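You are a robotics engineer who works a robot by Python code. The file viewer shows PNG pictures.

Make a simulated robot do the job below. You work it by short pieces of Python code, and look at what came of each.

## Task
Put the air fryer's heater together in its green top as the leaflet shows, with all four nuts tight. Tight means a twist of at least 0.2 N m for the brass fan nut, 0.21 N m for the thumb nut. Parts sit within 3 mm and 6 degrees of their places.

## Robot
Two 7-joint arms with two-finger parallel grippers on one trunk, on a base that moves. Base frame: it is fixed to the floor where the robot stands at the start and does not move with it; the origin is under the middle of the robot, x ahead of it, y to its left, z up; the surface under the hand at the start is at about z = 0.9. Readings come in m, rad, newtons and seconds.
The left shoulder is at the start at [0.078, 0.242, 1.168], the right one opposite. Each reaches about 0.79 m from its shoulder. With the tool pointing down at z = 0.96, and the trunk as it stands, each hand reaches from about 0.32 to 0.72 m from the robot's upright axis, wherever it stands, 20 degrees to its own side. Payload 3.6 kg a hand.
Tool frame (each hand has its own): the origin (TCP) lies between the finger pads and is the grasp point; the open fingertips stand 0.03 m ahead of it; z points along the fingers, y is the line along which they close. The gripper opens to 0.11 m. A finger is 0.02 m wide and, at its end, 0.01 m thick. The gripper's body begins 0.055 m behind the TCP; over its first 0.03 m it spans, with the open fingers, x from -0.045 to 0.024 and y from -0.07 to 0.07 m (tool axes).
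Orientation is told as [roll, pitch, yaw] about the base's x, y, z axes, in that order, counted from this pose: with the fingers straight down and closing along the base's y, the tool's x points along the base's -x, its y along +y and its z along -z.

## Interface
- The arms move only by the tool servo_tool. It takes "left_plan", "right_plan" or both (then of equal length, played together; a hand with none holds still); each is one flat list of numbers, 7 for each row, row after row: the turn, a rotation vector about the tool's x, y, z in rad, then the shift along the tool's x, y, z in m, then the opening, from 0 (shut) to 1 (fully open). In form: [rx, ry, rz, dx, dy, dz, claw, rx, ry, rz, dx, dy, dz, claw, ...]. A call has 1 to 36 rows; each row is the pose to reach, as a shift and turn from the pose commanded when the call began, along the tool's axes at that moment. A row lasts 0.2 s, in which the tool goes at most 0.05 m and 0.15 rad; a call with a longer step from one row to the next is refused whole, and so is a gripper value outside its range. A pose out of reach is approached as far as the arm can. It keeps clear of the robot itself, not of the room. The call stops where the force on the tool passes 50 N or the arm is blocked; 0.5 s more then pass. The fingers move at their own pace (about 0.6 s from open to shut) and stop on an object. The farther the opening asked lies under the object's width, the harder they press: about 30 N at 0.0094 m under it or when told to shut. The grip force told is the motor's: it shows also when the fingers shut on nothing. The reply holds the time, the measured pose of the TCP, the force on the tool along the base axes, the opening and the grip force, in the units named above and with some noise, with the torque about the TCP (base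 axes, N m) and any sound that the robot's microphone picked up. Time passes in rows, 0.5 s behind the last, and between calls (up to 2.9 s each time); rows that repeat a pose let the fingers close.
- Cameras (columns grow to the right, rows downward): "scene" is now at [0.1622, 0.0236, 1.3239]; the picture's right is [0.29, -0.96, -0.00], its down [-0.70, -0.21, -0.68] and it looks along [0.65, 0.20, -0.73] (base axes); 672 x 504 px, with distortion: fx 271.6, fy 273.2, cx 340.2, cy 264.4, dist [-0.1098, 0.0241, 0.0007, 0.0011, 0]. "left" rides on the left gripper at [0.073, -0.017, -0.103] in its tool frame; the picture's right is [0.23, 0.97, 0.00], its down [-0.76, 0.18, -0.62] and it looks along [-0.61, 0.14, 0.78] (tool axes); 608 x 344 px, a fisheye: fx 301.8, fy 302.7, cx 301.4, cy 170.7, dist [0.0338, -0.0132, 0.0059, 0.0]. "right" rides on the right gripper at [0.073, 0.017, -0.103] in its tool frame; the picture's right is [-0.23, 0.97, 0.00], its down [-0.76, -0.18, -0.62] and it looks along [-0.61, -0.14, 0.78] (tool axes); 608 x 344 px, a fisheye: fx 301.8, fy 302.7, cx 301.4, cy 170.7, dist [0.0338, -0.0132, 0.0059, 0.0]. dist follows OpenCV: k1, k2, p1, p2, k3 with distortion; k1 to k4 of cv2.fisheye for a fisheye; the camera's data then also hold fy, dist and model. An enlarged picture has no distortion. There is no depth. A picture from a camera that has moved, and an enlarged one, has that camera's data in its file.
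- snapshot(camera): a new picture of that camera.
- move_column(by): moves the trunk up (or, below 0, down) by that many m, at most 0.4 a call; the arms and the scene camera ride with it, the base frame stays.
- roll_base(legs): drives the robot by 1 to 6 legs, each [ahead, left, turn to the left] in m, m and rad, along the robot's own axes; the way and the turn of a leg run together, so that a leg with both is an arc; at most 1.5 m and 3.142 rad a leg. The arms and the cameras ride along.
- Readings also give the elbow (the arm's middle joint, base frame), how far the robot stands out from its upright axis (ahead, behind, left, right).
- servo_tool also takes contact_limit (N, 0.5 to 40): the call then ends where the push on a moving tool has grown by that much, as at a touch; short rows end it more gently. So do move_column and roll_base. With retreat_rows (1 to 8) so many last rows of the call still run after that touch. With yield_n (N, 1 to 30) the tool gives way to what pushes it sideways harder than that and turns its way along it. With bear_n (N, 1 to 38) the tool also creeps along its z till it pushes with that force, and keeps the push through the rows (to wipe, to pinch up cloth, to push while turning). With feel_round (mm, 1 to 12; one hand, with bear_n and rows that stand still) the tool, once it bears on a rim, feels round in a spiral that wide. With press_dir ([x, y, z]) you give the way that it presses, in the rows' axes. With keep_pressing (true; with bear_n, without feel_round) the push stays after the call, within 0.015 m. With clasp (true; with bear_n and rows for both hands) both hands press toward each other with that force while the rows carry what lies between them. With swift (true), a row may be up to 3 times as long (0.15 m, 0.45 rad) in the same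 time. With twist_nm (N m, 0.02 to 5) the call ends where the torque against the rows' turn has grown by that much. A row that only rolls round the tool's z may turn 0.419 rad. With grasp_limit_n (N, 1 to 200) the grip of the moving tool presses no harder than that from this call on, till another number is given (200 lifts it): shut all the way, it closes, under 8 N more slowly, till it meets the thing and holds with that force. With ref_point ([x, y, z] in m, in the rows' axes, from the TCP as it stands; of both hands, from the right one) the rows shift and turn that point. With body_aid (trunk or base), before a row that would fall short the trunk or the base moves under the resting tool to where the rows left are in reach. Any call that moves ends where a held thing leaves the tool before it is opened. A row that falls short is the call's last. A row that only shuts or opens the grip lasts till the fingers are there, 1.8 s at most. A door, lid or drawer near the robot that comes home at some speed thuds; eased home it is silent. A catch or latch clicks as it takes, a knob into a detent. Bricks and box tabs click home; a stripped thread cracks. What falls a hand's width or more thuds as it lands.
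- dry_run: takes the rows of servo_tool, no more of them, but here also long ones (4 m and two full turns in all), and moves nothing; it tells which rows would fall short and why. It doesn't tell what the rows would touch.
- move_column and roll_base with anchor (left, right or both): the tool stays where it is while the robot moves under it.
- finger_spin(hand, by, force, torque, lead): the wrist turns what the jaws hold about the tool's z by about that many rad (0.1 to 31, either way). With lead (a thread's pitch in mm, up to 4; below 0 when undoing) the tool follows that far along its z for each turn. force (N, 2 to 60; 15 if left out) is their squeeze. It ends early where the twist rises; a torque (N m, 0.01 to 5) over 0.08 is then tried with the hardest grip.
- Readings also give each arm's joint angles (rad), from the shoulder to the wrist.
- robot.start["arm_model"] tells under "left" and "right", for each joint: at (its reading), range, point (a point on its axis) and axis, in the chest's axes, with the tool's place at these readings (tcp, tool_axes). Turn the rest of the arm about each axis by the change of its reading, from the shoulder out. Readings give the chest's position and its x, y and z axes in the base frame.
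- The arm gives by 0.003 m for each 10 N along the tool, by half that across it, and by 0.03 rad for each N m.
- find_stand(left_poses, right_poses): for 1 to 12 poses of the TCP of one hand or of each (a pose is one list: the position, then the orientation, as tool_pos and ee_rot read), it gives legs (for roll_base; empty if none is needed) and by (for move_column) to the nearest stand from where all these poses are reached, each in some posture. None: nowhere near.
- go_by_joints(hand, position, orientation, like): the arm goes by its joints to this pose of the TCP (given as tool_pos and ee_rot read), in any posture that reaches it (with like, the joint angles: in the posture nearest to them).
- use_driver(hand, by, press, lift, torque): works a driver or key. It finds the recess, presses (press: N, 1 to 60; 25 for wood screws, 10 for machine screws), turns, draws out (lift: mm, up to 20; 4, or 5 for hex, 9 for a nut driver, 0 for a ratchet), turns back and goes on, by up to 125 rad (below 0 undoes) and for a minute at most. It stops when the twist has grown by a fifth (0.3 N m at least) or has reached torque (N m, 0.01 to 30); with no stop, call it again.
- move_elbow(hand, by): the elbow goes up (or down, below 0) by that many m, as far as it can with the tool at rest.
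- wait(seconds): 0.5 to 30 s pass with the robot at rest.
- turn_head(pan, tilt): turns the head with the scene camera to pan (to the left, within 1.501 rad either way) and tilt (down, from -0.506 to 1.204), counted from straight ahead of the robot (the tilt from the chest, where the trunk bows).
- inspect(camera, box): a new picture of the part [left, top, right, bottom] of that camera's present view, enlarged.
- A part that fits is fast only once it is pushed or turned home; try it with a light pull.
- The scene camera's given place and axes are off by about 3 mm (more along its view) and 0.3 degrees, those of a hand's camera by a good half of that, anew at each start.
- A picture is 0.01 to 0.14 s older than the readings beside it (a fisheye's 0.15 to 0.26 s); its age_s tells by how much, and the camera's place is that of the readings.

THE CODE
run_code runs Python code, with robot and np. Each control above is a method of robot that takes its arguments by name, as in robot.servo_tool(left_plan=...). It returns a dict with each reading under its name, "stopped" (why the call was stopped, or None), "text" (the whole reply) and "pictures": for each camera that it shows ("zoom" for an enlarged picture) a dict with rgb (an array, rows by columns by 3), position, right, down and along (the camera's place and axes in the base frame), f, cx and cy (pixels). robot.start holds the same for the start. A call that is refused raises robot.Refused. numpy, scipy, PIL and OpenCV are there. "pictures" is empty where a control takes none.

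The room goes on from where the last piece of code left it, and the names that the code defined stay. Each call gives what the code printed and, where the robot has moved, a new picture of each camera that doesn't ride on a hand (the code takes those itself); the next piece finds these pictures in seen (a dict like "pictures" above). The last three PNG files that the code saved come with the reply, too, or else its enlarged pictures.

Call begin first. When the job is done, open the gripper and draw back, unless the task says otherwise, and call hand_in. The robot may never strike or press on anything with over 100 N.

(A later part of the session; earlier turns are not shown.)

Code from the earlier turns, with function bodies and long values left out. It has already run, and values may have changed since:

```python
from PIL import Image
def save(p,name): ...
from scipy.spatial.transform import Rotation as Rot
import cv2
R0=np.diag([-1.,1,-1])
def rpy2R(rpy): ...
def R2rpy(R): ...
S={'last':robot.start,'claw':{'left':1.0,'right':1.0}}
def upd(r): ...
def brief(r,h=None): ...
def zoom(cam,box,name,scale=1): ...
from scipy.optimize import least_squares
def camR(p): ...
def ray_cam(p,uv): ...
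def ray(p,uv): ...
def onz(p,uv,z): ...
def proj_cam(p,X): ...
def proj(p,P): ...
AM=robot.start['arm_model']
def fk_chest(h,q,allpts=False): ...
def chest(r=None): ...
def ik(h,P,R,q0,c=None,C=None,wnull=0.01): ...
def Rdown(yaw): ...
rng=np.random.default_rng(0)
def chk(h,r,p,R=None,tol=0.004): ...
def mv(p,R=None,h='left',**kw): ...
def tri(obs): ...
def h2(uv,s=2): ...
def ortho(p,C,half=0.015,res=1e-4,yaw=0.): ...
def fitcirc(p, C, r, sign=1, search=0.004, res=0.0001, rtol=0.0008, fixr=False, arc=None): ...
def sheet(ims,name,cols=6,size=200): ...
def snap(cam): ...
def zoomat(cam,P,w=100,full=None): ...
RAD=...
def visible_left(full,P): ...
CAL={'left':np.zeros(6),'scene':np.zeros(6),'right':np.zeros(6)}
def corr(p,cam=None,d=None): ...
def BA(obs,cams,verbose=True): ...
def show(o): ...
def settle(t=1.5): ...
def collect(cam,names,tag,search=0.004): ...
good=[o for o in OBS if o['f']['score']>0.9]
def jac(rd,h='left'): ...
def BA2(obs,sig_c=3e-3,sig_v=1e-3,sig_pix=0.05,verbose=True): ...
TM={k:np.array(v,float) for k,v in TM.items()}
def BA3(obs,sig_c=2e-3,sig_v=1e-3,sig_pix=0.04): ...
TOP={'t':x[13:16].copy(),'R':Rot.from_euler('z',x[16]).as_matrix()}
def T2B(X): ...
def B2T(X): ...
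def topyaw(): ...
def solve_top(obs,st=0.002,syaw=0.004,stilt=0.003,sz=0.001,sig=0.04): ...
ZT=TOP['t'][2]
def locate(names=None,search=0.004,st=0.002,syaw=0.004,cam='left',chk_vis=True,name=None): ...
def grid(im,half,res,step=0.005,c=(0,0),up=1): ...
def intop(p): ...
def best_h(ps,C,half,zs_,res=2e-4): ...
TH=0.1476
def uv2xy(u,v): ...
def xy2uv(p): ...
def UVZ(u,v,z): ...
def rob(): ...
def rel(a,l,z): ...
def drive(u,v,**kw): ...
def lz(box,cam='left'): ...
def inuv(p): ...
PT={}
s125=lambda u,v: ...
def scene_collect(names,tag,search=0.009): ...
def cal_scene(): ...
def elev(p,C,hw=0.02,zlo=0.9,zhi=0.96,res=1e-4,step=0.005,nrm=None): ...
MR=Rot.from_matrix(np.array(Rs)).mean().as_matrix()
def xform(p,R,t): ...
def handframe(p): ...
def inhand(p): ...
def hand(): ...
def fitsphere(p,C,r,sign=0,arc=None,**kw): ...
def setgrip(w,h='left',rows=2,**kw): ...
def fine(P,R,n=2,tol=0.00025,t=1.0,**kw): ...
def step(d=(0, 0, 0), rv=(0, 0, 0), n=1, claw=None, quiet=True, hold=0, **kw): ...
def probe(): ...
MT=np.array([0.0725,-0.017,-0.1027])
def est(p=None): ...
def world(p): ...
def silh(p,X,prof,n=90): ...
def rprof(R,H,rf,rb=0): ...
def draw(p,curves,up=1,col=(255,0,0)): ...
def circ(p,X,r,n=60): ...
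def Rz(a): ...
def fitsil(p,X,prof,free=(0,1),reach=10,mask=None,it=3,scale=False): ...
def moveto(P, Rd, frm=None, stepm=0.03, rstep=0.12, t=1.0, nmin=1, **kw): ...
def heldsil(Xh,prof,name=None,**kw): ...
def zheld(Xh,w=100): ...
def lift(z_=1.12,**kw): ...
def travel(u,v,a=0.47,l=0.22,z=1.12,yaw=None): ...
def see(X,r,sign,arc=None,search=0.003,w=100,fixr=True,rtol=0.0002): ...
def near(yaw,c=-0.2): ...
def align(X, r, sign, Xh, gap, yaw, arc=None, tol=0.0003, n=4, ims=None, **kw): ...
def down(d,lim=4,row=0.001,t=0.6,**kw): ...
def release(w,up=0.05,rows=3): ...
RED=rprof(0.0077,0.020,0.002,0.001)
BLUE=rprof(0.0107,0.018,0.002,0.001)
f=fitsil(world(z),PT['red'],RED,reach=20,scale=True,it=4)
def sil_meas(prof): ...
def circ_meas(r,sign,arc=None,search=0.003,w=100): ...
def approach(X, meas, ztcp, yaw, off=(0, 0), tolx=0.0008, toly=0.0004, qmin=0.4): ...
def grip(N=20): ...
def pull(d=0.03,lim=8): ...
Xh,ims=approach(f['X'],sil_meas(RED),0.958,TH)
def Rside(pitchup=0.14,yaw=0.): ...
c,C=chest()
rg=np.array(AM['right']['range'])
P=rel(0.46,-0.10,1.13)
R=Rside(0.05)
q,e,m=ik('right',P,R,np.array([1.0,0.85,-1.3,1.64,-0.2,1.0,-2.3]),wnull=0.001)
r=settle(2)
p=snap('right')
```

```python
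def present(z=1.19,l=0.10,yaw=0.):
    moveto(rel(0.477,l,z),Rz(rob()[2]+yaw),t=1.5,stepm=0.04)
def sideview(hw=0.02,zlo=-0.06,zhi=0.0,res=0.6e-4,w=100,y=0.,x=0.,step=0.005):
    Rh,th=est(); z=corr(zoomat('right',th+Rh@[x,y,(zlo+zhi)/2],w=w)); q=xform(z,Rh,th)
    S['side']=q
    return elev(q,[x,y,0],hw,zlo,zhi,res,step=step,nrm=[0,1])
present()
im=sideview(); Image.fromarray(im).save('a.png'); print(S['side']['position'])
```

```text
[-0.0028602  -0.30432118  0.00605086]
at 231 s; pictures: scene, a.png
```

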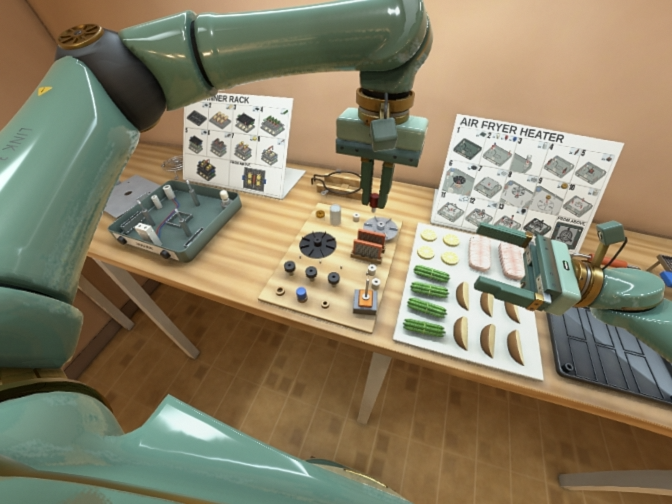

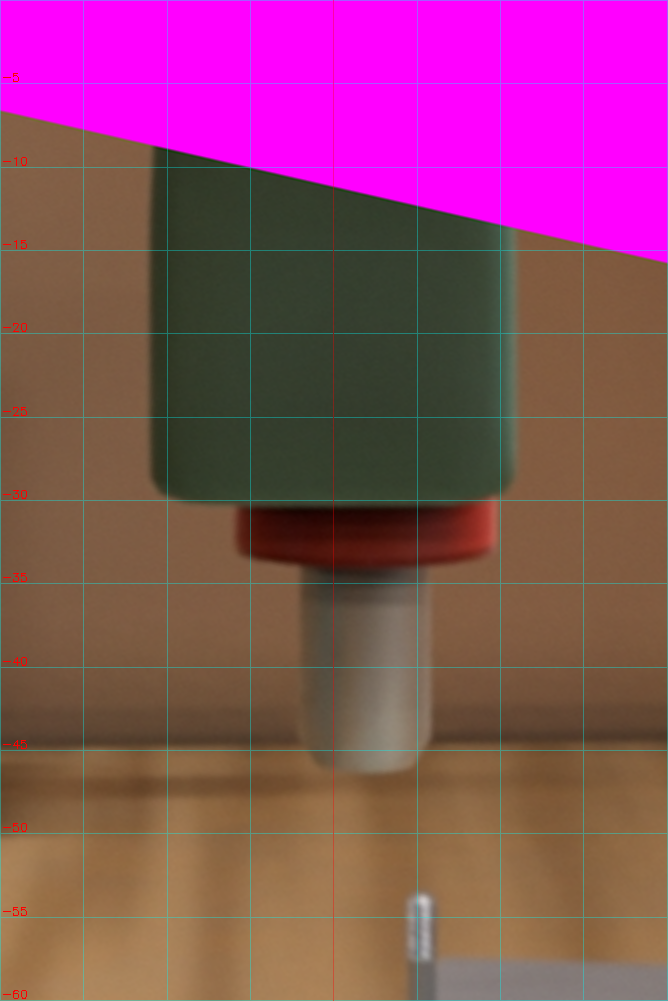

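```python
def align(X,r,sign,Xh,gap,yaw,arc=None,tol=0.00035,n=5,ims=None,meas=None,**kw):
    X=np.array(X,float)
    for i in range(n+1):
        f=meas(X) if meas else see(X,r,sign,arc,**kw); Rh,th=f['frm']; e=f['X']+[0,0,gap]-(th+Rh@Xh)
        print(' align err mm',(e@Rz(yaw)*1e3).round(2),'score %.2f'%(f['score']),'tilt',(Rot.from_matrix(Rz(yaw).T@Rh).as_rotvec()*1e3).round(0))
        f['e']=e
        if ims is not None: ims.append(f['vis'])
        if f['score']<0.55: print('poor fit'); f['ok']=False; return f
        if i==n or (np.linalg.norm(e[:2])<tol and abs(e[2])<0.0015): break
        if abs(e[2])<0.0015: e[2]=0
        if np.linalg.norm(e)<0.002: e=e*0.65
        rv=Rot.from_matrix(Rh.T@Rz(yaw)).as_rotvec()
        if np.linalg.norm(rv)<0.007: rv*=0
        d=Rh.T@e-np.cross(rv,Xh)
        r_=step(d,rv,n=max(1,int(np.ceil(np.linalg.norm(d)/0.003))),contact_limit=4)
        if r_['stopped']: print('STOP',r_['stopped']); settle(1); f['ok']=False; return f
        settle(1)
    f['ok']=np.linalg.norm(f['e'][:2])<0.0008
    return f
def totarget(Xt,Xh,yaw,gap=0.015):
    moveto(Xt+[0,0,0.11]-Rz(yaw)@Xh,Rz(yaw),t=0)
    moveto(Xt+[0,0,gap+0.01]-Rz(yaw)@Xh,Rz(yaw),t=0,stepm=0.02)
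    return moveto(Xt+[0,0,gap]-Rz(yaw)@Xh,Rz(yaw),t=1.2,stepm=0.004,contact_limit=4)
travel(0.03,0.13,yaw=TH,z=1.14)
Xh=np.array([0.0019,0.0001,-0.046]); Xt=T2B(TM['red'])
totarget(Xt,Xh,TH); ims=[]
f=align(Xt,0.0043,1,Xh,0.006,TH,near(TH,-0.3),ims=ims)
sheet(ims+[f['pic']['rgb']],'a.png',cols=6,size=280)
Image.fromarray(sideview(zlo=-0.07,zhi=-0.02,res=1e-4)).save('b.png'); print(S['side']['position'])
```

```text
drive -> [0.0278 0.1232] 0.132 stands out [0.528, 0.282, 0.509, 0.546]
left pos [0.4457, 0.4056, 1.1399] rot [0.0, 0.0, 0.146] F [0.6, -0.4, 0.3] M [-0.04, -0.02, -0.03] w 0.0146 gf 17.4
 align err mm [ 0.5  -0.3  -9.12] score 0.99 tilt [1. 2. 4.]
 align err mm [-0.16 -0.73 -0.07] score 0.90 tilt [2. 2. 5.]
 align err mm [-0.14 -0.68 -0.07] score 0.91 tilt [2. 2. 5.]
 align err mm [0.05 0.61 0.39] score 0.90 tilt [2. 2. 4.]
 align err mm [ 0.03 -0.34 -0.53] score 0.91 tilt [2. 2. 4.]
[-0.07097325 -0.52922319  0.19872762]
at 248 s; pictures: scene, a.png, b.png
```

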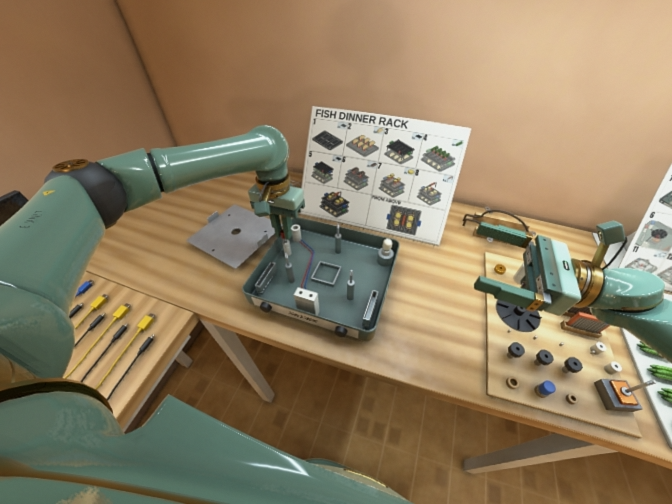

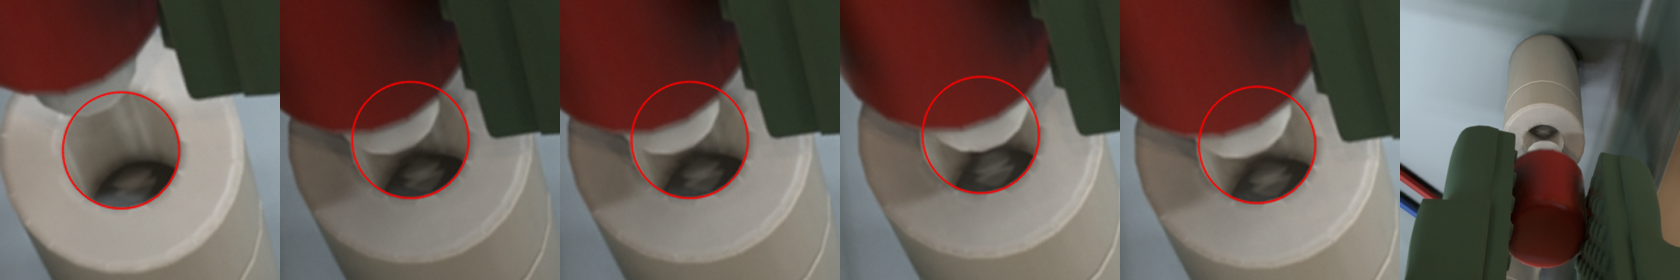

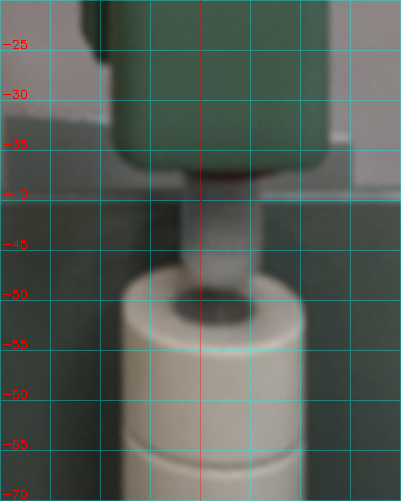

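```python
def locate(names=None,search=0.003,st=0.002,syaw=0.004,name=None,arcs={},thr=0.88,w=100):
    full=corr(snap('left'),'left'); obs=[];ims=[]; frm=est(full)
    for k in (names or TM):
        X=T2B(TM[k]); u,v=proj(full,X)[0]
        if not(12<u<596 and 10<v<172+(u-150)*0.14): continue
        z=zoomat('left',X,w=w,full=full)
        if z is None: continue
        wz=world(corr(z)); f=fitcirc(wz,X,*RAD[k],search=search,rtol=0.0002,arc=arcs.get(k),fixr=k in arcs)
        if f is None: continue
        v=f['vis'].copy(); cv2.putText(v,'%s %.2f'%(k,f['score']),(2,16),0,0.5,(255,255,0),1); ims.append(v)
        if f['score']>thr: obs.append(dict(name=k,p=wz,f=f))
    S['lims']=ims
    if name and ims: sheet(ims,name,cols=8,size=150)
    if not obs: print('locate: nothing seen'); return None
    t0=TOP['t'].copy(); y0=topyaw()
    def mk(x): return t0+x[:3],Rot.from_rotvec([x[3],x[4],0]).as_matrix()@Rz(y0+x[5])
    def res(x):
        t,R=mk(x); out=[]
        for o in obs:
            p=o['p']; Xc=(t+R@TM[o['name']]-p['position'])@camR(p)
            out.append((Xc[:2]-Xc[2]*(o['f']['uv']-[p['cx'],p['cy']])/p['f'])*1000/0.05)
        return np.r_[np.concatenate(out),x[:2]/st,(t[2]-ZT)/0.0015,x[3:5]/0.002,x[5]/syaw]
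    s=least_squares(res,np.zeros(6),x_scale=1e-3); t,R=mk(s.x); sd=np.sqrt(np.diag(np.linalg.inv(s.jac.T@s.jac)))
    print('locate',[o['name'] for o in obs],'t',t.round(4),'shift mm',(s.x[:3]*1e3).round(2),'sdz %.2f'%(sd[2]*1e3),'tilt/yaw mrad',(s.x[3:]*1e3).round(1),'maxres %.2f'%(np.abs(s.fun[:2*len(obs)]).max()*0.05))
    return dict(t=t,R=R,frm=frm,n=len(obs))
L=locate(name='a.png',arcs={'red':near(TH,-0.3)})
Rh,th=L['frm']; print(((L['t']+L['R']@TM['red']-th)@Rh-Xh)*1e3)
Image.fromarray(snap('left')['rgb']).resize((1216,688)).save('b.png')
```

```text
locate ['red'] t [0.4836 0.3909 0.9464] shift mm [-0.49  0.13  0.11] sdz 1.41 tilt/yaw mrad [-0.   0.   0.3] maxres 0.00
[-0.11813206 -0.40032507 -6.18036888]
at 248 s; pictures: a.png, b.png
```

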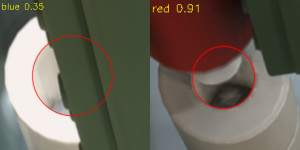

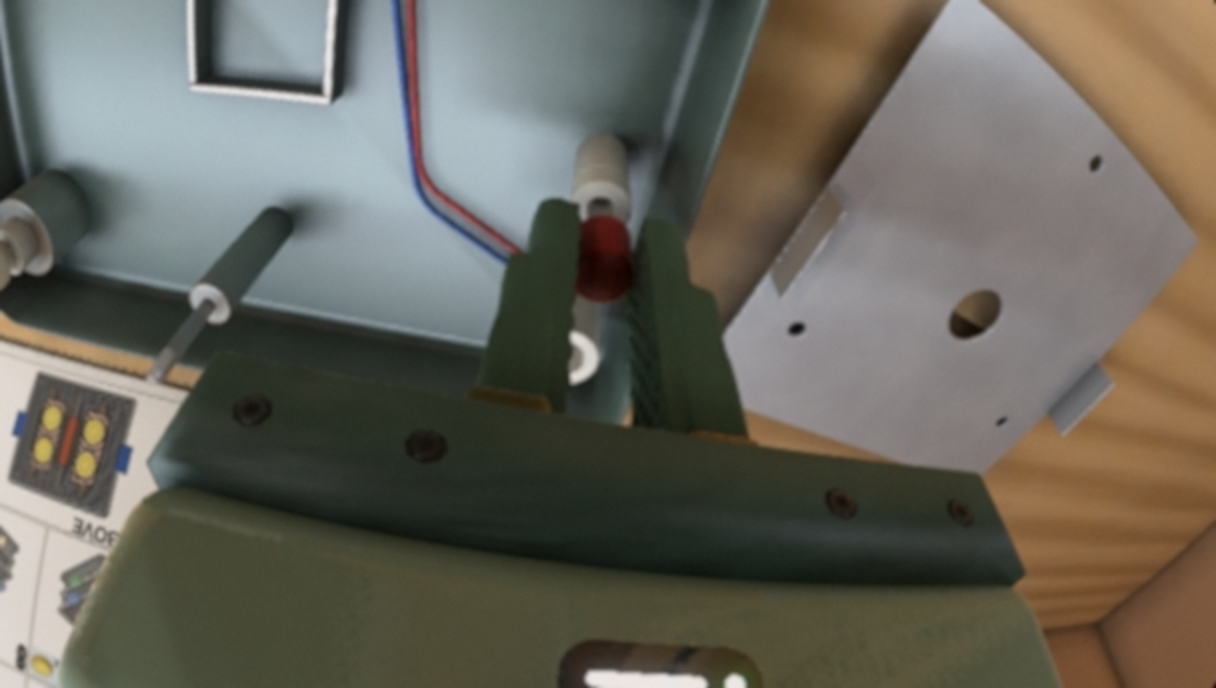

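```python
step([-0.0007,-0.0002,0]); settle(1)
ims=[sideview(zlo=-0.07,zhi=-0.02,res=1e-4)]
r=down(0.008,lim=4)
ims.append(sideview(zlo=-0.07,zhi=-0.02,res=1e-4))
if not r['stopped']:
    r=down(0.012,lim=5,row=0.0005); ims.append(sideview(zlo=-0.07,zhi=-0.02,res=1e-4))
sheet(ims,'a.png',cols=3,size=401)
```

```text
down: stop= stopped in row 6 (left hand): the force on the tool changed by as much as was asked; the commanded pose now lies on the row's line, as far along as the tool got [] | z 0.9933 F [-0.2, -0.2, 0.04] M [-0.02, 0.01, -0.06] w 0.0146
at 252 s; pictures: scene, a.png
```

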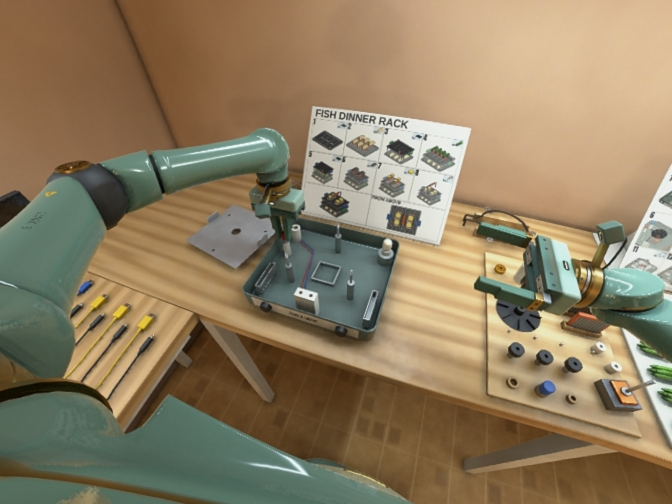

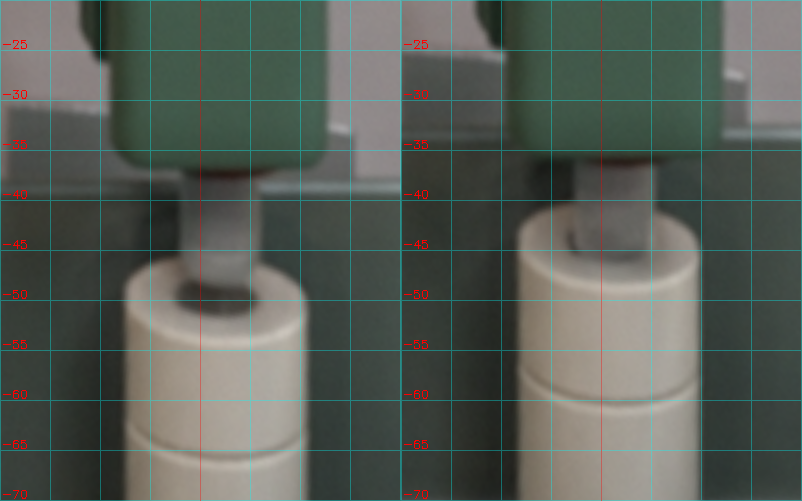

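```python
ims=[]
for i in range(4):
    r=down(0.012,lim=6,row=0.0005); ims.append(sideview(zlo=-0.06,zhi=-0.02,res=1e-4))
    if 'heard' in r['text']: break
    if S['last']['left_mean force'][2]>4: break
sheet(ims,'a.png',cols=4,size=401)
```

```text
down: stop= stopped in row 17 (left hand): the force on the tool changed by as much as was asked; the commanded pose now lies on the row's line, as far along as the tool got [] | z 0.9883 F [-1.27, -0.32, 0.71] M [-0.03, 0.03, 0.02] w 0.0146
down: stop= stopped in row 8 (left hand): the force on the tool changed by as much as was asked; the commanded pose now lies on the row's line, as far along as the tool got [] | z 0.9881 F [-1.72, 0.15, 0.94] M [0.0, 0.05, 0.01] w 0.0146
down: stop= stopped in row 8 (left hand): the force on the tool changed by as much as was asked; the commanded pose now lies on the row's line, as far along as the tool got [] | z 0.988 F [-1.2, -0.05, 0.98] M [-0.01, 0.07, -0.04] w 0.0146
down: stop= stopped in row 7 (left hand): the force on the tool changed by as much as was asked; the commanded pose now lies on the row's line, as far along as the tool got [] | z 0.9879 F [-1.33, -0.02, 0.84] M [0.0, 0.07, 0.02] w 0.0146
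at 264 s; pictures: scene, a.png
```

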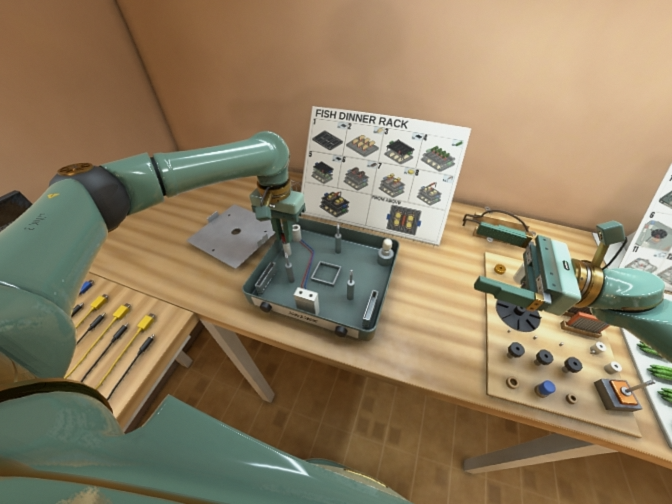

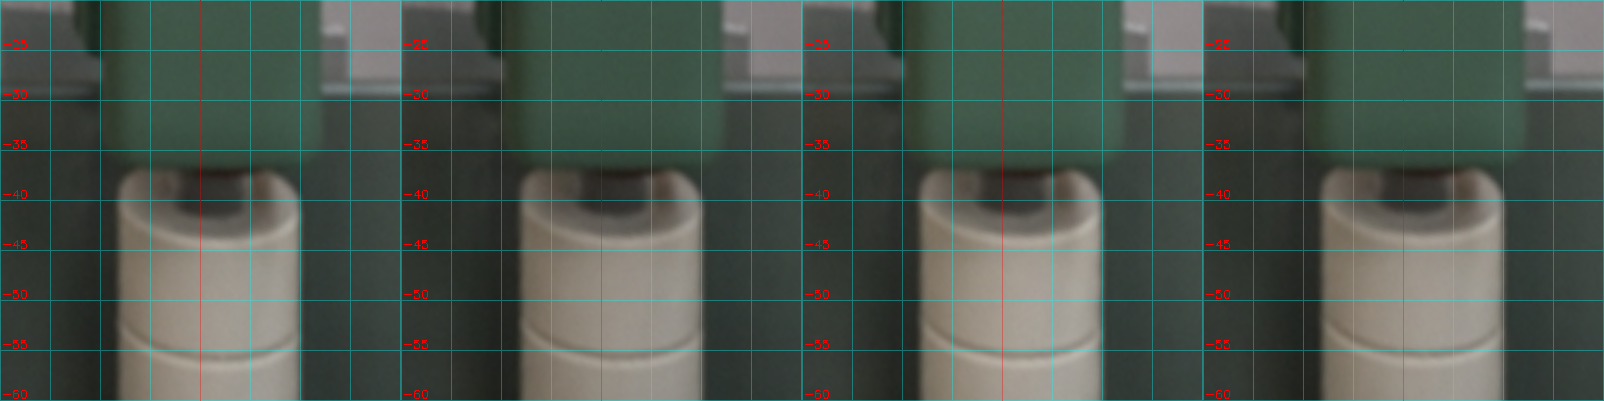

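```python
ims=[]
for lim in (10,14):
    r=down(0.010,lim=lim,row=0.0004); ims.append(sideview(zlo=-0.06,zhi=-0.02,res=1e-4))
    if 'heard' in r['text']: break
ims.append(zoomat('scene',Xt+[0,0,0.01],w=50)['rgb'])
sheet(ims,'a.png',cols=4,size=500)
```

```text
down: stop= stopped in row 25 (left hand): the force on the tool changed by as much as was asked; the commanded pose now lies on the row's line, as far along as the tool got ['heard: snap'] | z 0.9829 F [-0.76, -1.32, 1.35] M [-0.06, -0.01, -0.02] w 0.0146
at 271 s; pictures: scene, a.png
```

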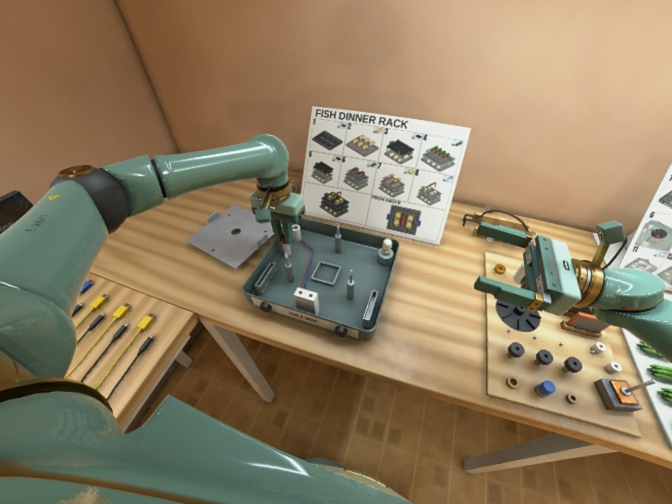

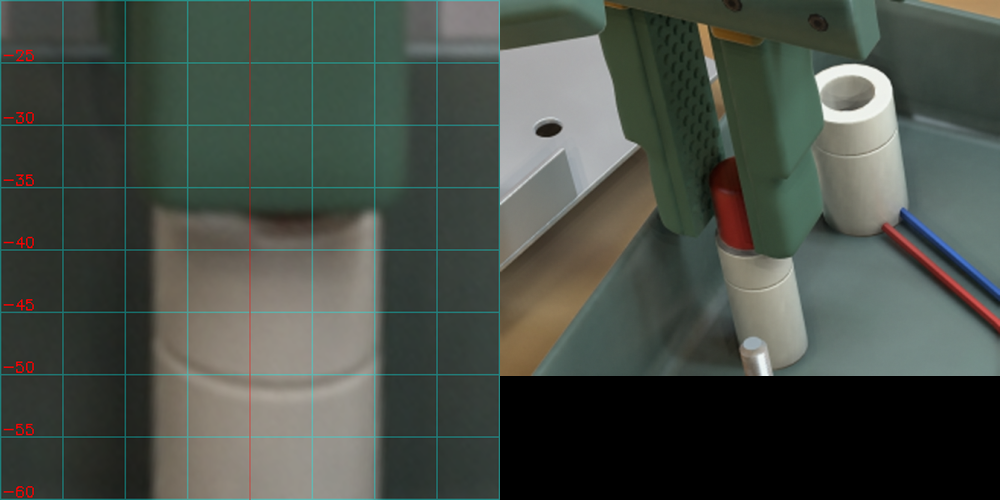

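```python
def pulltest(N=4):
    z0=est()[1][2]; r=step([0,0,0.003],n=15,contact_limit=N); print('pull test: stop' if r['stopped'] else 'pull test: NO resistance',r['left_contact_force'],[l for l in r['text'].split('\n') if 'heard' in l],round(est()[1][2]-z0,4)); return r
pulltest(5); release(0.04)
def BA4(obs,zc=None,sp=0.55e-3,sr=0.8e-3):
    tags=sorted({o['tag'] for o in obs}); base=[]
    for o in obs:
        Rh,th=handframe(o['p']); Rm=Rot.from_matrix([Rh,rpy2R(o['rd']['left_ee_rot'])@R0]).mean().as_matrix(); tm=(th+o['rd']['left_tool_pos'])/2
        base.append((Rm@R0,tm))
    x0=np.r_[CAL['left'],0.4842,0.3904,0.947,0.1475,np.zeros(6*len(tags))]
    def res(x,det=False):
        out=[];dv=x[10:].reshape(-1,6); Rd=Rot.from_rotvec(x[:3]).as_matrix(); Rt=Rz(x[9])
        for o,(R,t) in zip(obs,base):
            d=dv[tags.index(o['tag'])]; R=R+np.cross(d[:3],R.T).T; t=t+d[3:]
            pos=t+R@(MT+MR@x[3:6]); Rc=R@MR@Rd; p=o['p']
            Xc=(x[6:9]+Rt@TM[o['name']]-pos)@Rc
            out.append((Xc[:2]-Xc[2]*(o['f']['uv']-[p['cx'],p['cy']])/p['f'])*1000)
        if det: return np.array(out)
        return np.r_[np.concatenate(out)/0.04,x[:6]/np.array([.003]*3+[.002]*3),(dv/np.array([sr]*3+[sp]*3)).ravel(),[] if zc is None else (x[8]-zc)/0.0004]
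    s=least_squares(res,x0,x_scale=1e-3,max_nfev=15); x=s.x; sd=np.sqrt(np.diag(np.linalg.inv(s.jac.T@s.jac)))
    print('cost',round(s.cost*2,1),'cam',(x[:6]*1e3).round(2),'sd',(sd[:6]*1e3).round(2),'in hand',(R0@MR@x[3:6]*1e3).round(2),'top',x[6:10].round(4),(sd[6:10]*1e3).round(2))
    return x
print('old in hand',(R0@MR@CAL['left'][3:]*1e3).round(2))
xa=BA4(good); xb=BA4(good,0.9487)
```

```text
pull test: stop [-0.5, 0.5, -1.8] [] 0.0002
released None 0.0397 []
old in hand [-2.17  0.06  3.3 ]
cost 93.9 cam [-2.25 -3.37  2.16  0.15  0.1  -3.95] sd [0.31 0.92 1.27 0.29 0.51 0.76] in hand [-2.35 -0.39  3.15] top [0.4837 0.3909 0.9467 0.1503] [0.21 0.21 0.89 1.53]
cost 98.2 cam [-2.25 -3.38  2.21  0.16  0.98 -5.34] sd [0.31 0.92 1.27 0.29 0.28 0.35] in hand [-2.53 -0.42  4.79] top [0.4837 0.3908 0.9484 0.1503] [0.21 0.21 0.36 1.53]
at 277 s; pictures: scene
```

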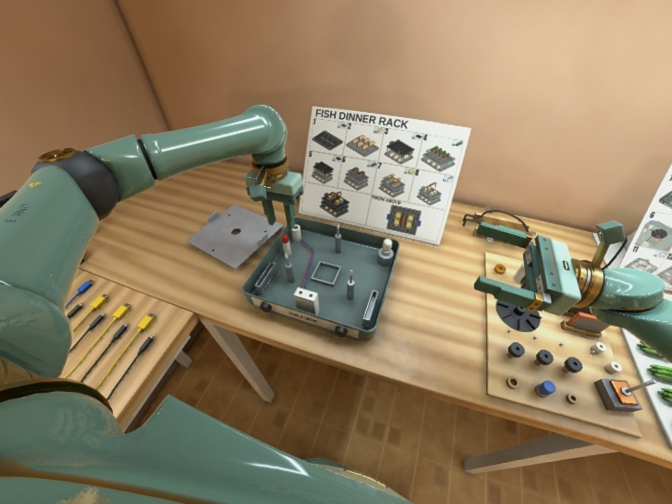

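```python
CAL['left']=xb[:6].copy(); ZT=0.9485; TOP['t']=np.array([0.4837,0.3908,ZT]); TOP['R']=Rz(0.148)
lift(1.13); travel(-0.02,-0.36,yaw=TH,z=1.13)
def hover(X,yaw,w,h=0.05):
    moveto(np.r_[X[:2],max(X[2]+0.11,1.08)],Rz(yaw),t=0,claw=w/0.11)
    return moveto(np.array(X)+[0,0,h],Rz(yaw),t=1.3,stepm=0.015)
def approach(X,meas,ztcp,yaw,off=(0,0),tolx=0.001,toly=0.0005,qmin=0.4):
    X=np.array(X,float); ims=[]
    for i in range(5):
        f=meas(X); ims.append(f['vis']); Rh,th=f['frm']
        if f['q']<qmin: print('poor fit',f['q']); return None,ims
        X=f['X']; P=np.r_[X[:2]-(Rz(yaw)@[off[0],off[1],0])[:2],ztcp]; e=(P-th)@Rz(yaw)
        print(' approach err',(e*1e3).round(2),'q %.2f'%f['q'])
        if (abs(e[0])<tolx and abs(e[1])<toly and abs(e[2])<0.0012) or i==4: break
        if abs(e[2])<0.0012: P[2]=th[2]
        if np.linalg.norm(P-th)<0.002: P=th+(P-th)*0.65
        r=moveto(P,Rz(yaw),frm=f['frm'],stepm=0.005,contact_limit=4)
        if r['stopped']: return None,ims
    Xh=(X-th)@Rh; print('part top in hand',(Xh*1e3).round(2),'uv',xy2uv(X).round(4)); return Xh,ims
PT['blue']=np.r_[PT['blue'][:2],0.942]
hover(PT['blue'],TH,0.043)
Xh,ims=approach(PT['blue'],sil_meas(BLUE),0.958,TH)
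if Xh is not None:
    grip(22); pull()
    f2=heldsil(Xh,BLUE,reach=10,mask=lambda d:np.abs(d[:,1])<0.008); ims.append(f2['vis'])
    zp=zheld([0,0,-0.045]); fp=fitcirc(zp,np.r_[f2['X'][:2],Xh[2]-0.029],0.007,0,search=0.0015,arc=near(0,-0.6),fixr=True); print({k:v for k,v in fp.items() if k!='vis'}); ims.append(fp['vis'])
    lift(); present(z=1.18); Image.fromarray(sideview(zhi=-0.01)).save('b.png')
sheet(ims,'a.png',cols=6,size=280)
```

```text
drive -> [-0.014 -0.37 ] 0.149 stands out [0.528, 0.281, 0.509, 0.545]
left pos [0.4746, -0.0817, 1.1307] rot [0.0, 0.0, 0.158] F [0.2, 0.1, -0.3] M [-0.01, 0.03, 0.05] w 0.0397 gf 0.1
 approach err [ -1.47   0.48 -32.24] q 0.80
 approach err [ 0.18  0.81 -0.1 ] q 0.86
 approach err [ 0.57  0.01 -0.54] q 0.64
part top in hand [  0.56  -0.03 -16.54] uv [ 0.4045 -0.1625]
grip w 0.0204 N 18.3 F [-0.4, 0.4, 1.1] M [-0.01, 0.03, -0.02]
lift None [] w 0.0204 F [0.0, 0.28, -0.24] M [-0.02, 0.03, 0.02]
in hand [  0.54  -0.37 -16.54] dr 0.0 inl 0.92
{'X': array([ 0.00096408, -0.00027992, -0.04553595]), 'r': np.float64(0.007), 'uv': array([302.33257813, 319.44654084]), 'rms': np.float64(6.819614169273487e-05), 'n': 0.9047619047619048, 'score': np.float64(0.9652337109302389)}
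at 302 s; pictures: scene, b.png, a.png
```

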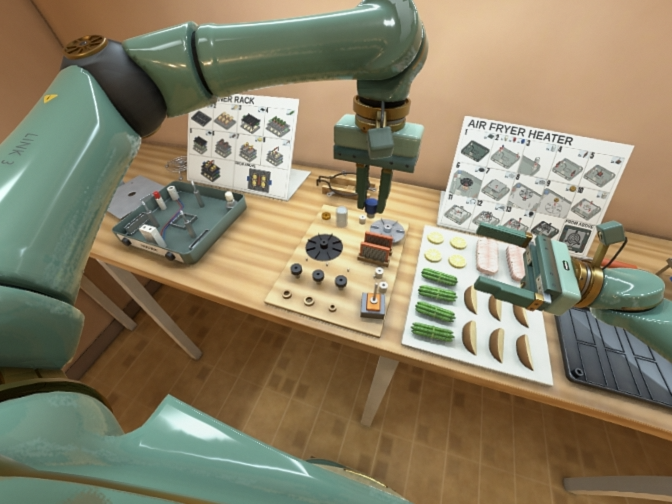

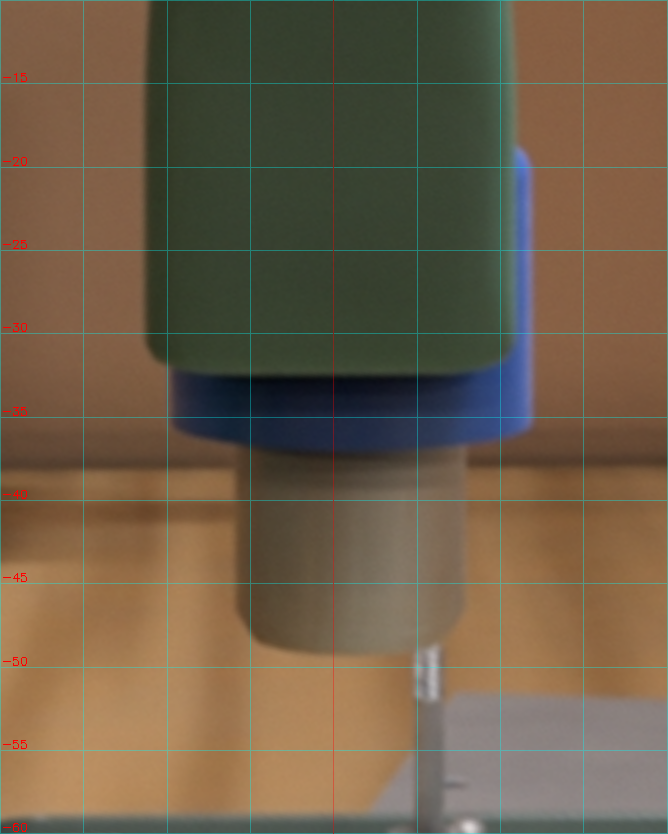

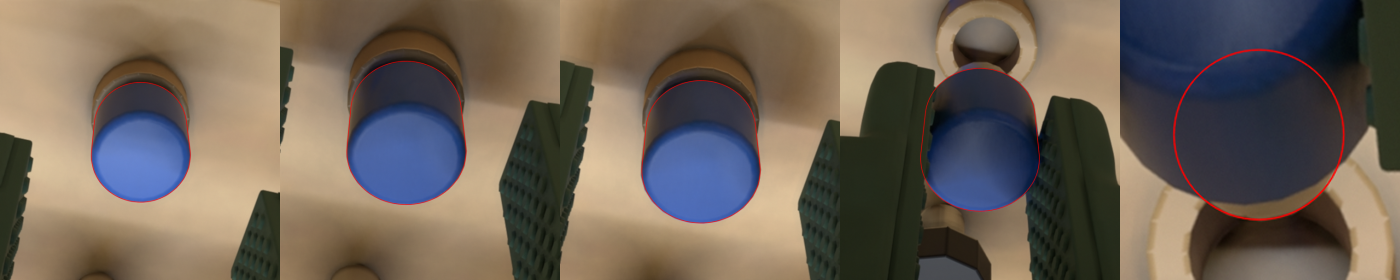

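```python
travel(0.04,0.15,yaw=TH,z=1.14)
Xh=np.array([0.00125,-0.00025,-0.0477]); Xt=T2B(TM['blue'])
totarget(Xt,Xh,TH); ims=[]
f=align(Xt,0.0073,1,Xh,0.005,TH,near(TH,-0.3),ims=ims)
sheet(ims+[f['pic']['rgb']],'a.png',cols=6,size=280)
Image.fromarray(sideview(zlo=-0.07,zhi=-0.02,res=0.6e-4)).save('b.png')
```

```text
drive -> [0.0431 0.1518] 0.143 stands out [0.528, 0.279, 0.507, 0.547]
left pos [0.455, 0.4388, 1.1409] rot [0.002, 0.003, 0.149] F [0.1, 0.4, 0.5] M [-0.01, 0.01, -0.01] w 0.0203 gf 17.7
 align err mm [-0.13  1.69 -9.82] score 0.99 tilt [2. 2. 1.]
 align err mm [-0.67 -0.17 -0.48] score 0.92 tilt [1. 3. 2.]
 align err mm [-0.66 -0.12 -0.48] score 0.93 tilt [1. 3. 2.]
 align err mm [-0.31  0.19  0.26] score 0.90 tilt [2. 3. 1.]
 align err mm [-0.31  0.23  0.26] score 0.91 tilt [2. 3. 1.]
 align err mm [0.45 0.61 0.02] score 0.90 tilt [2. 3. 2.]
at 320 s; pictures: scene, a.png, b.png
```

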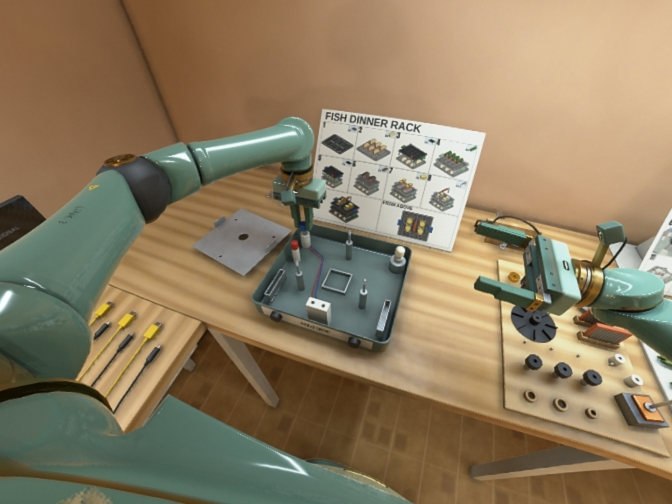

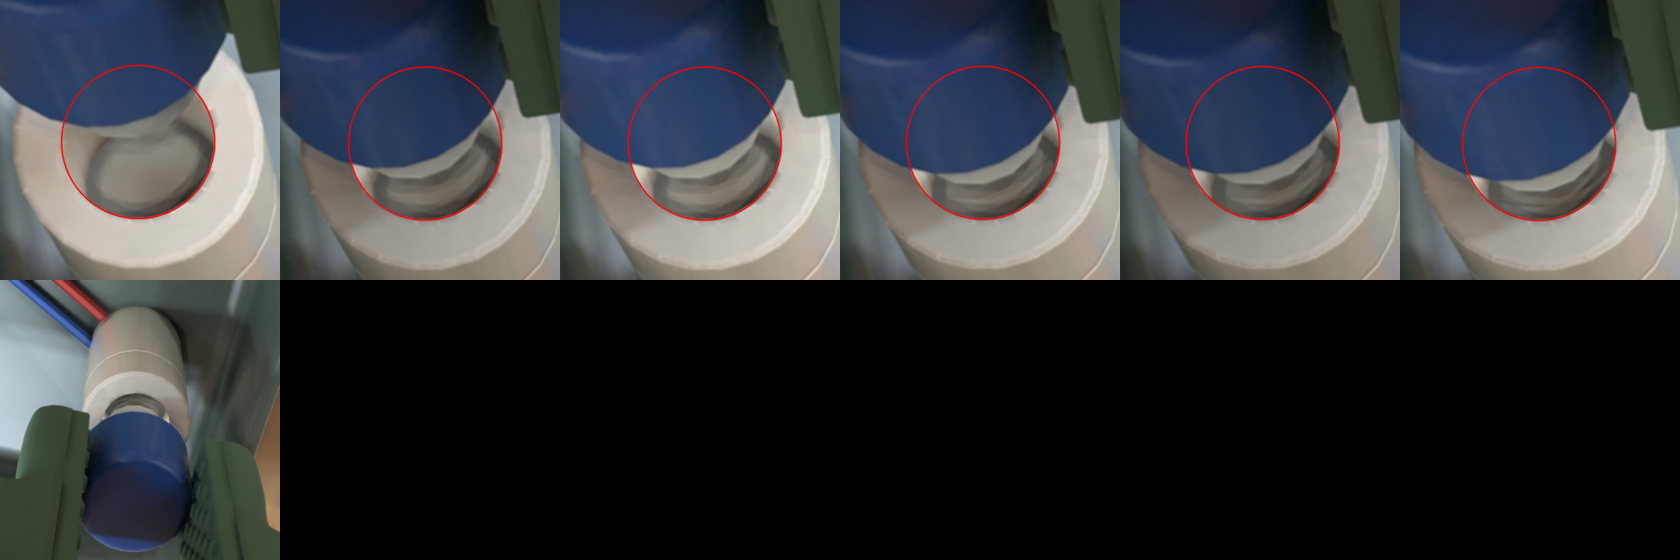

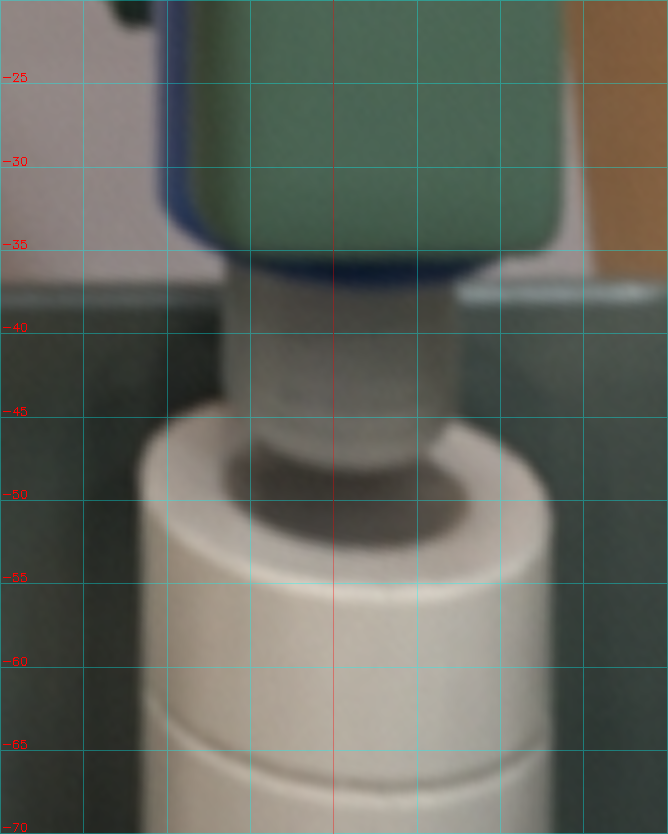

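```python
step([0.0002,0.0003,0])
for i in range(3):
    r=down(0.010,lim=5)
    if est()[1][2]+Xh[2]<Xt[2]-0.003: break
depth=Xt[2]-(est()[1][2]+Xh[2]); print('depth',depth)
if depth>0.003:
    for lim in (11,14):
        r=down(0.014,lim=lim,row=0.0004)
        if 'heard' in r['text']: break
print('depth',Xt[2]-(est()[1][2]+Xh[2]))
sheet([sideview(zlo=-0.06,zhi=-0.02,res=1e-4),zoomat('scene',Xt+[0,0,0.01],w=50)['rgb']],'a.png',cols=2,size=500)
```

```text
down: stop= None [] | z 0.9922 F [2.27, 0.02, 0.68] M [0.02, -0.12, 0.0] w 0.0203
depth 0.003970930533360062
down: stop= stopped in row 33 (left hand): the force on the tool changed by as much as was asked; the commanded pose now lies on the row's line, as far along as the tool got ['heard: snap'] | z 0.984 F [0.86, -2.0, 0.98] M [-0.01, -0.01, 0.03] w 0.0203
depth 0.012166091295764181
at 331 s; pictures: scene, a.png
```

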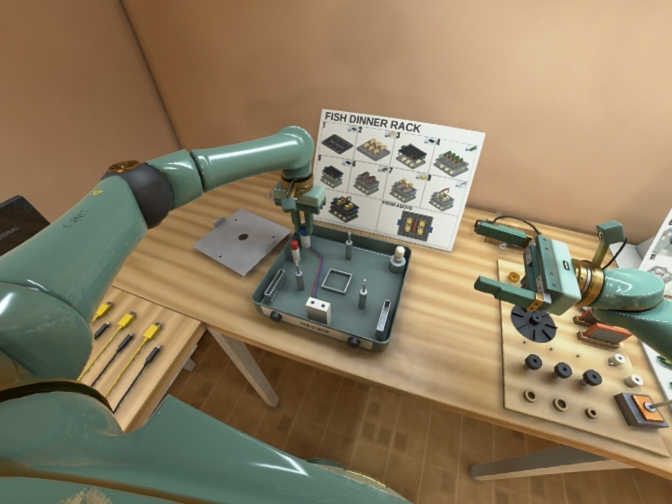

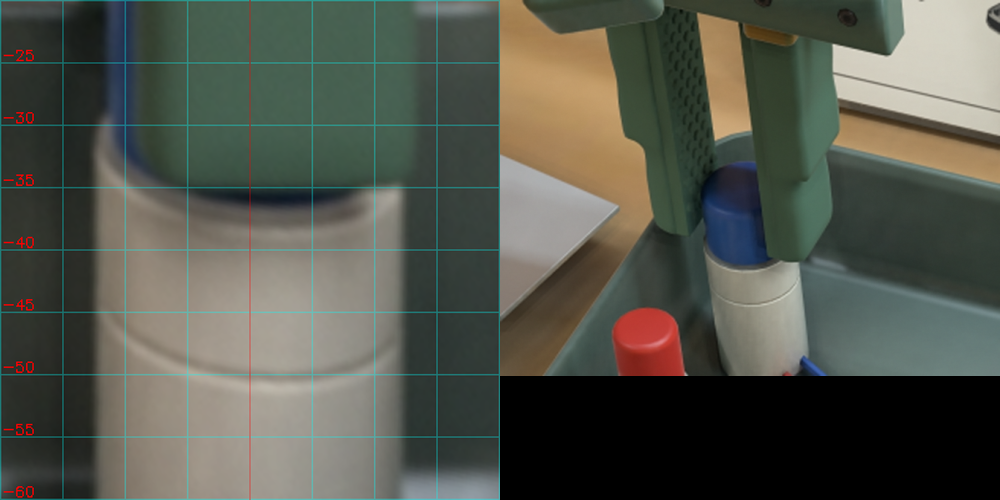

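```python
pulltest(5); release(0.042); lift(1.13)
travel(0.07,0.03,yaw=TH,z=1.13); settle(1.5)
Xt=T2B(TM['bulb'])
z=corr(zoomat('right',Xt+[0,0,0.005],w=100)); a=elev(z,Xt,0.025,0.91,0.99,1e-4)
z=corr(zoomat('scene',Xt+[0,0,0.005],w=100)); b=elev(z,Xt,0.025,0.91,0.99,1e-4)
sheet([a,b],'a.png',cols=2,size=501)
```

```text
pull test: NO resistance [3.4, -1.0, -3.4] [] 0.0
released None 0.0424 []
drive -> [0.0731 0.0318] 0.139 stands out [0.528, 0.294, 0.511, 0.546]
left pos [0.4986, 0.3278, 1.1296] rot [0.004, -0.002, 0.141] F [0.4, 0.7, 0.5] M [0.01, -0.04, 0.01] w 0.0424 gf 0.1
at 344 s; pictures: scene, a.png
```

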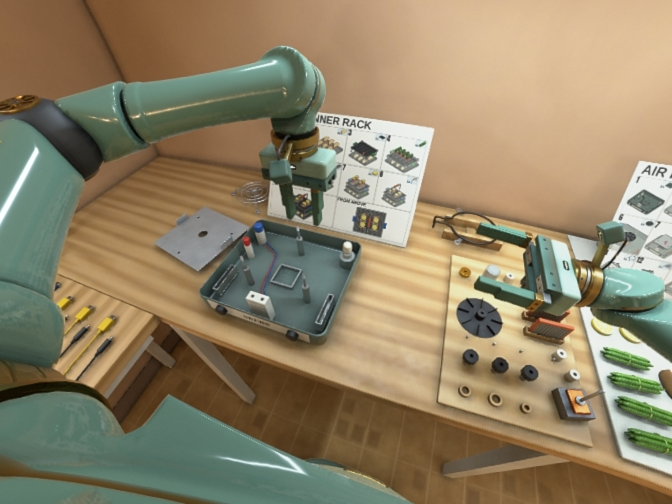

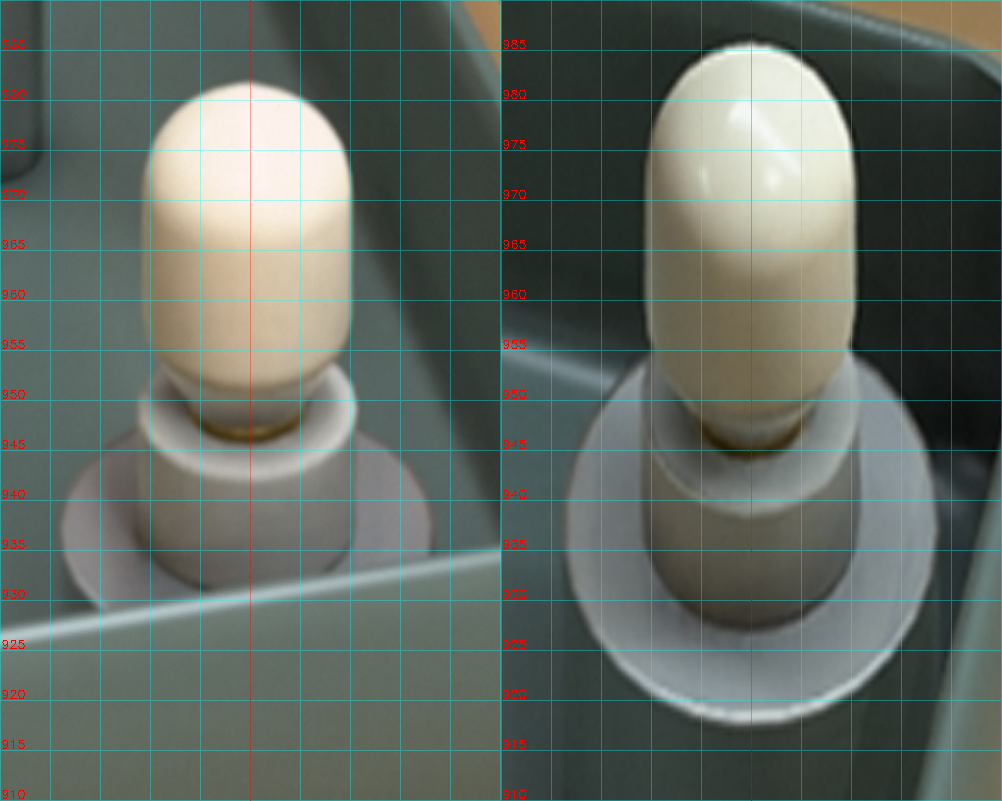

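```python
travel(0.03,-0.36,yaw=TH,z=1.13)
moveto(UVZ(0.61,-0.18,1.12),Rz(TH),t=1.5,claw=1.0)
B1=world(lz([190,0,400,210]))
moveto(UVZ(0.60,-0.16,1.12),Rz(TH-1.3),t=1.5)
B2=world(lz([220,0,430,210]))
sheet([B1['rgb'],B2['rgb']],'a.png',cols=2,size=608)
moveto(UVZ(0.52,-0.05,1.14),Rz(TH),t=1)
sc=corr(snap('scene'),'scene')
```

```text
drive -> [ 0.0272 -0.3598] 0.14 stands out [0.53, 0.305, 0.508, 0.545]
left pos [0.5197, -0.067, 1.1288] rot [0.003, 0.0, 0.144] F [-0.4, 1.3, -0.2] M [0.0, -0.02, 0.02] w 0.0424 gf 0.0
at 358 s; pictures: scene, a.png
```

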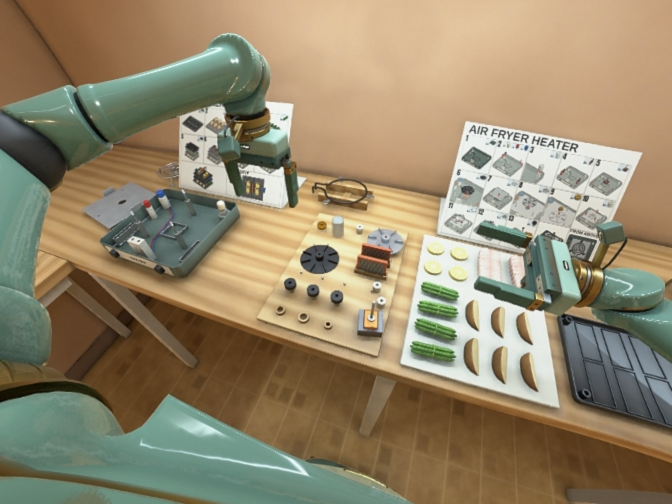

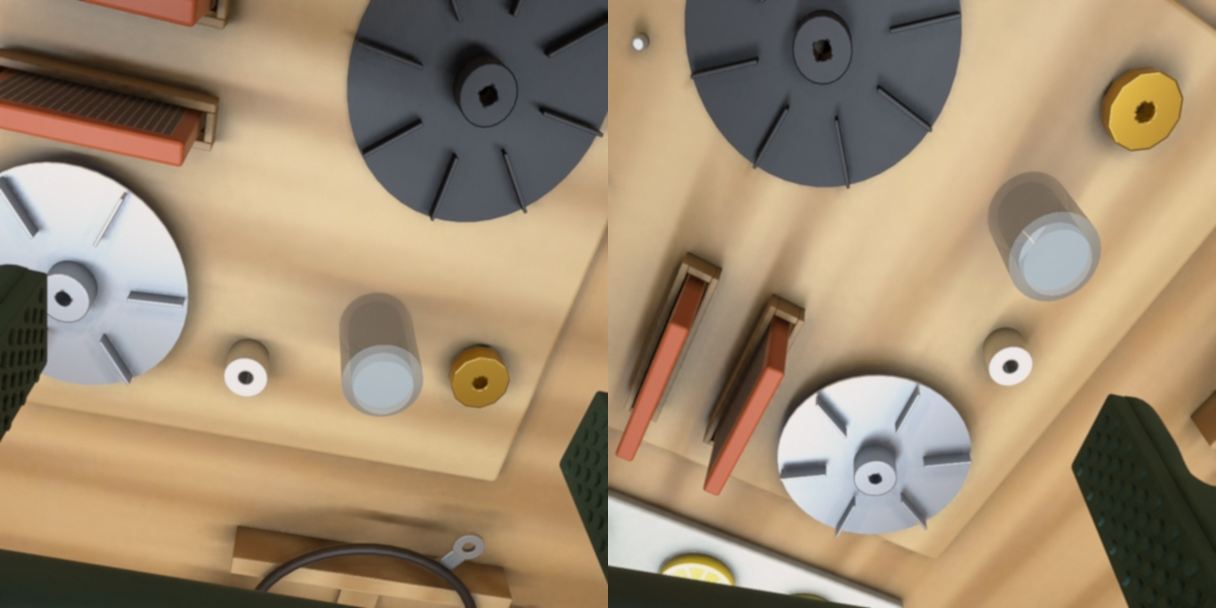

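```python
pairs={'bfan':((488,95),(214,49)),'sfan':((63,298),(267,478)),'sp3':((246,378),(402,366)),'glass':((383,384),(448,260)),'brass':((480,382),(536,111))}
for k,(a,b) in pairs.items():
    X,e=tri([(B1,a),(B2,b)]); PT[k]=X; print(k,X.round(4),xy2uv(X).round(4),e)
print('leg foot',xy2uv(onz(sc,(366,434),0)),'leg foot2',xy2uv(onz(sc,(193,367),0)),'edge',xy2uv(onz(sc,(300,347),0.9)))
ims=[]
for k in ['glass','brass','sp3','bfan','sfan']:
    z=corr(zoomat('scene',PT[k]-[0,0,0.015],w=100)); ims.append(elev(z,PT[k],0.02,0.895,0.98,1.2e-4))
sheet(ims,'a.png',cols=5,size=334)
ims=[grid(ortho(p,PT[k],0.018,1e-4),0.018,1e-4) for k in ['glass','brass','sp3','bfan','sfan'] for p in (B1,B2)]
sheet(ims[0::2]+ims[1::2],'b.png',cols=5,size=330)
```

```text
bfan [ 0.5887 -0.0433  0.9272] [ 0.5759 -0.1294] [0.57, 0.57]
sfan [ 0.7144 -0.1703  0.9384] [ 0.6816 -0.2735] [0.37, 0.37]
sp3 [ 0.7265 -0.0898  0.9316] [ 0.7054 -0.1957] [0.51, 0.51]
glass [ 0.6923 -0.0409  0.9624] [ 0.6788 -0.1422] [0.22, 0.22]
brass [0.695  0.012  0.9226] [ 0.6892 -0.0903] [0.49, 0.49]
leg foot [ 0.39360652 -0.3780327 ] leg foot2 [0.37284802 0.58657518] edge [ 0.34932907 -0.17818587]
at 358 s; pictures: a.png, b.png
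```

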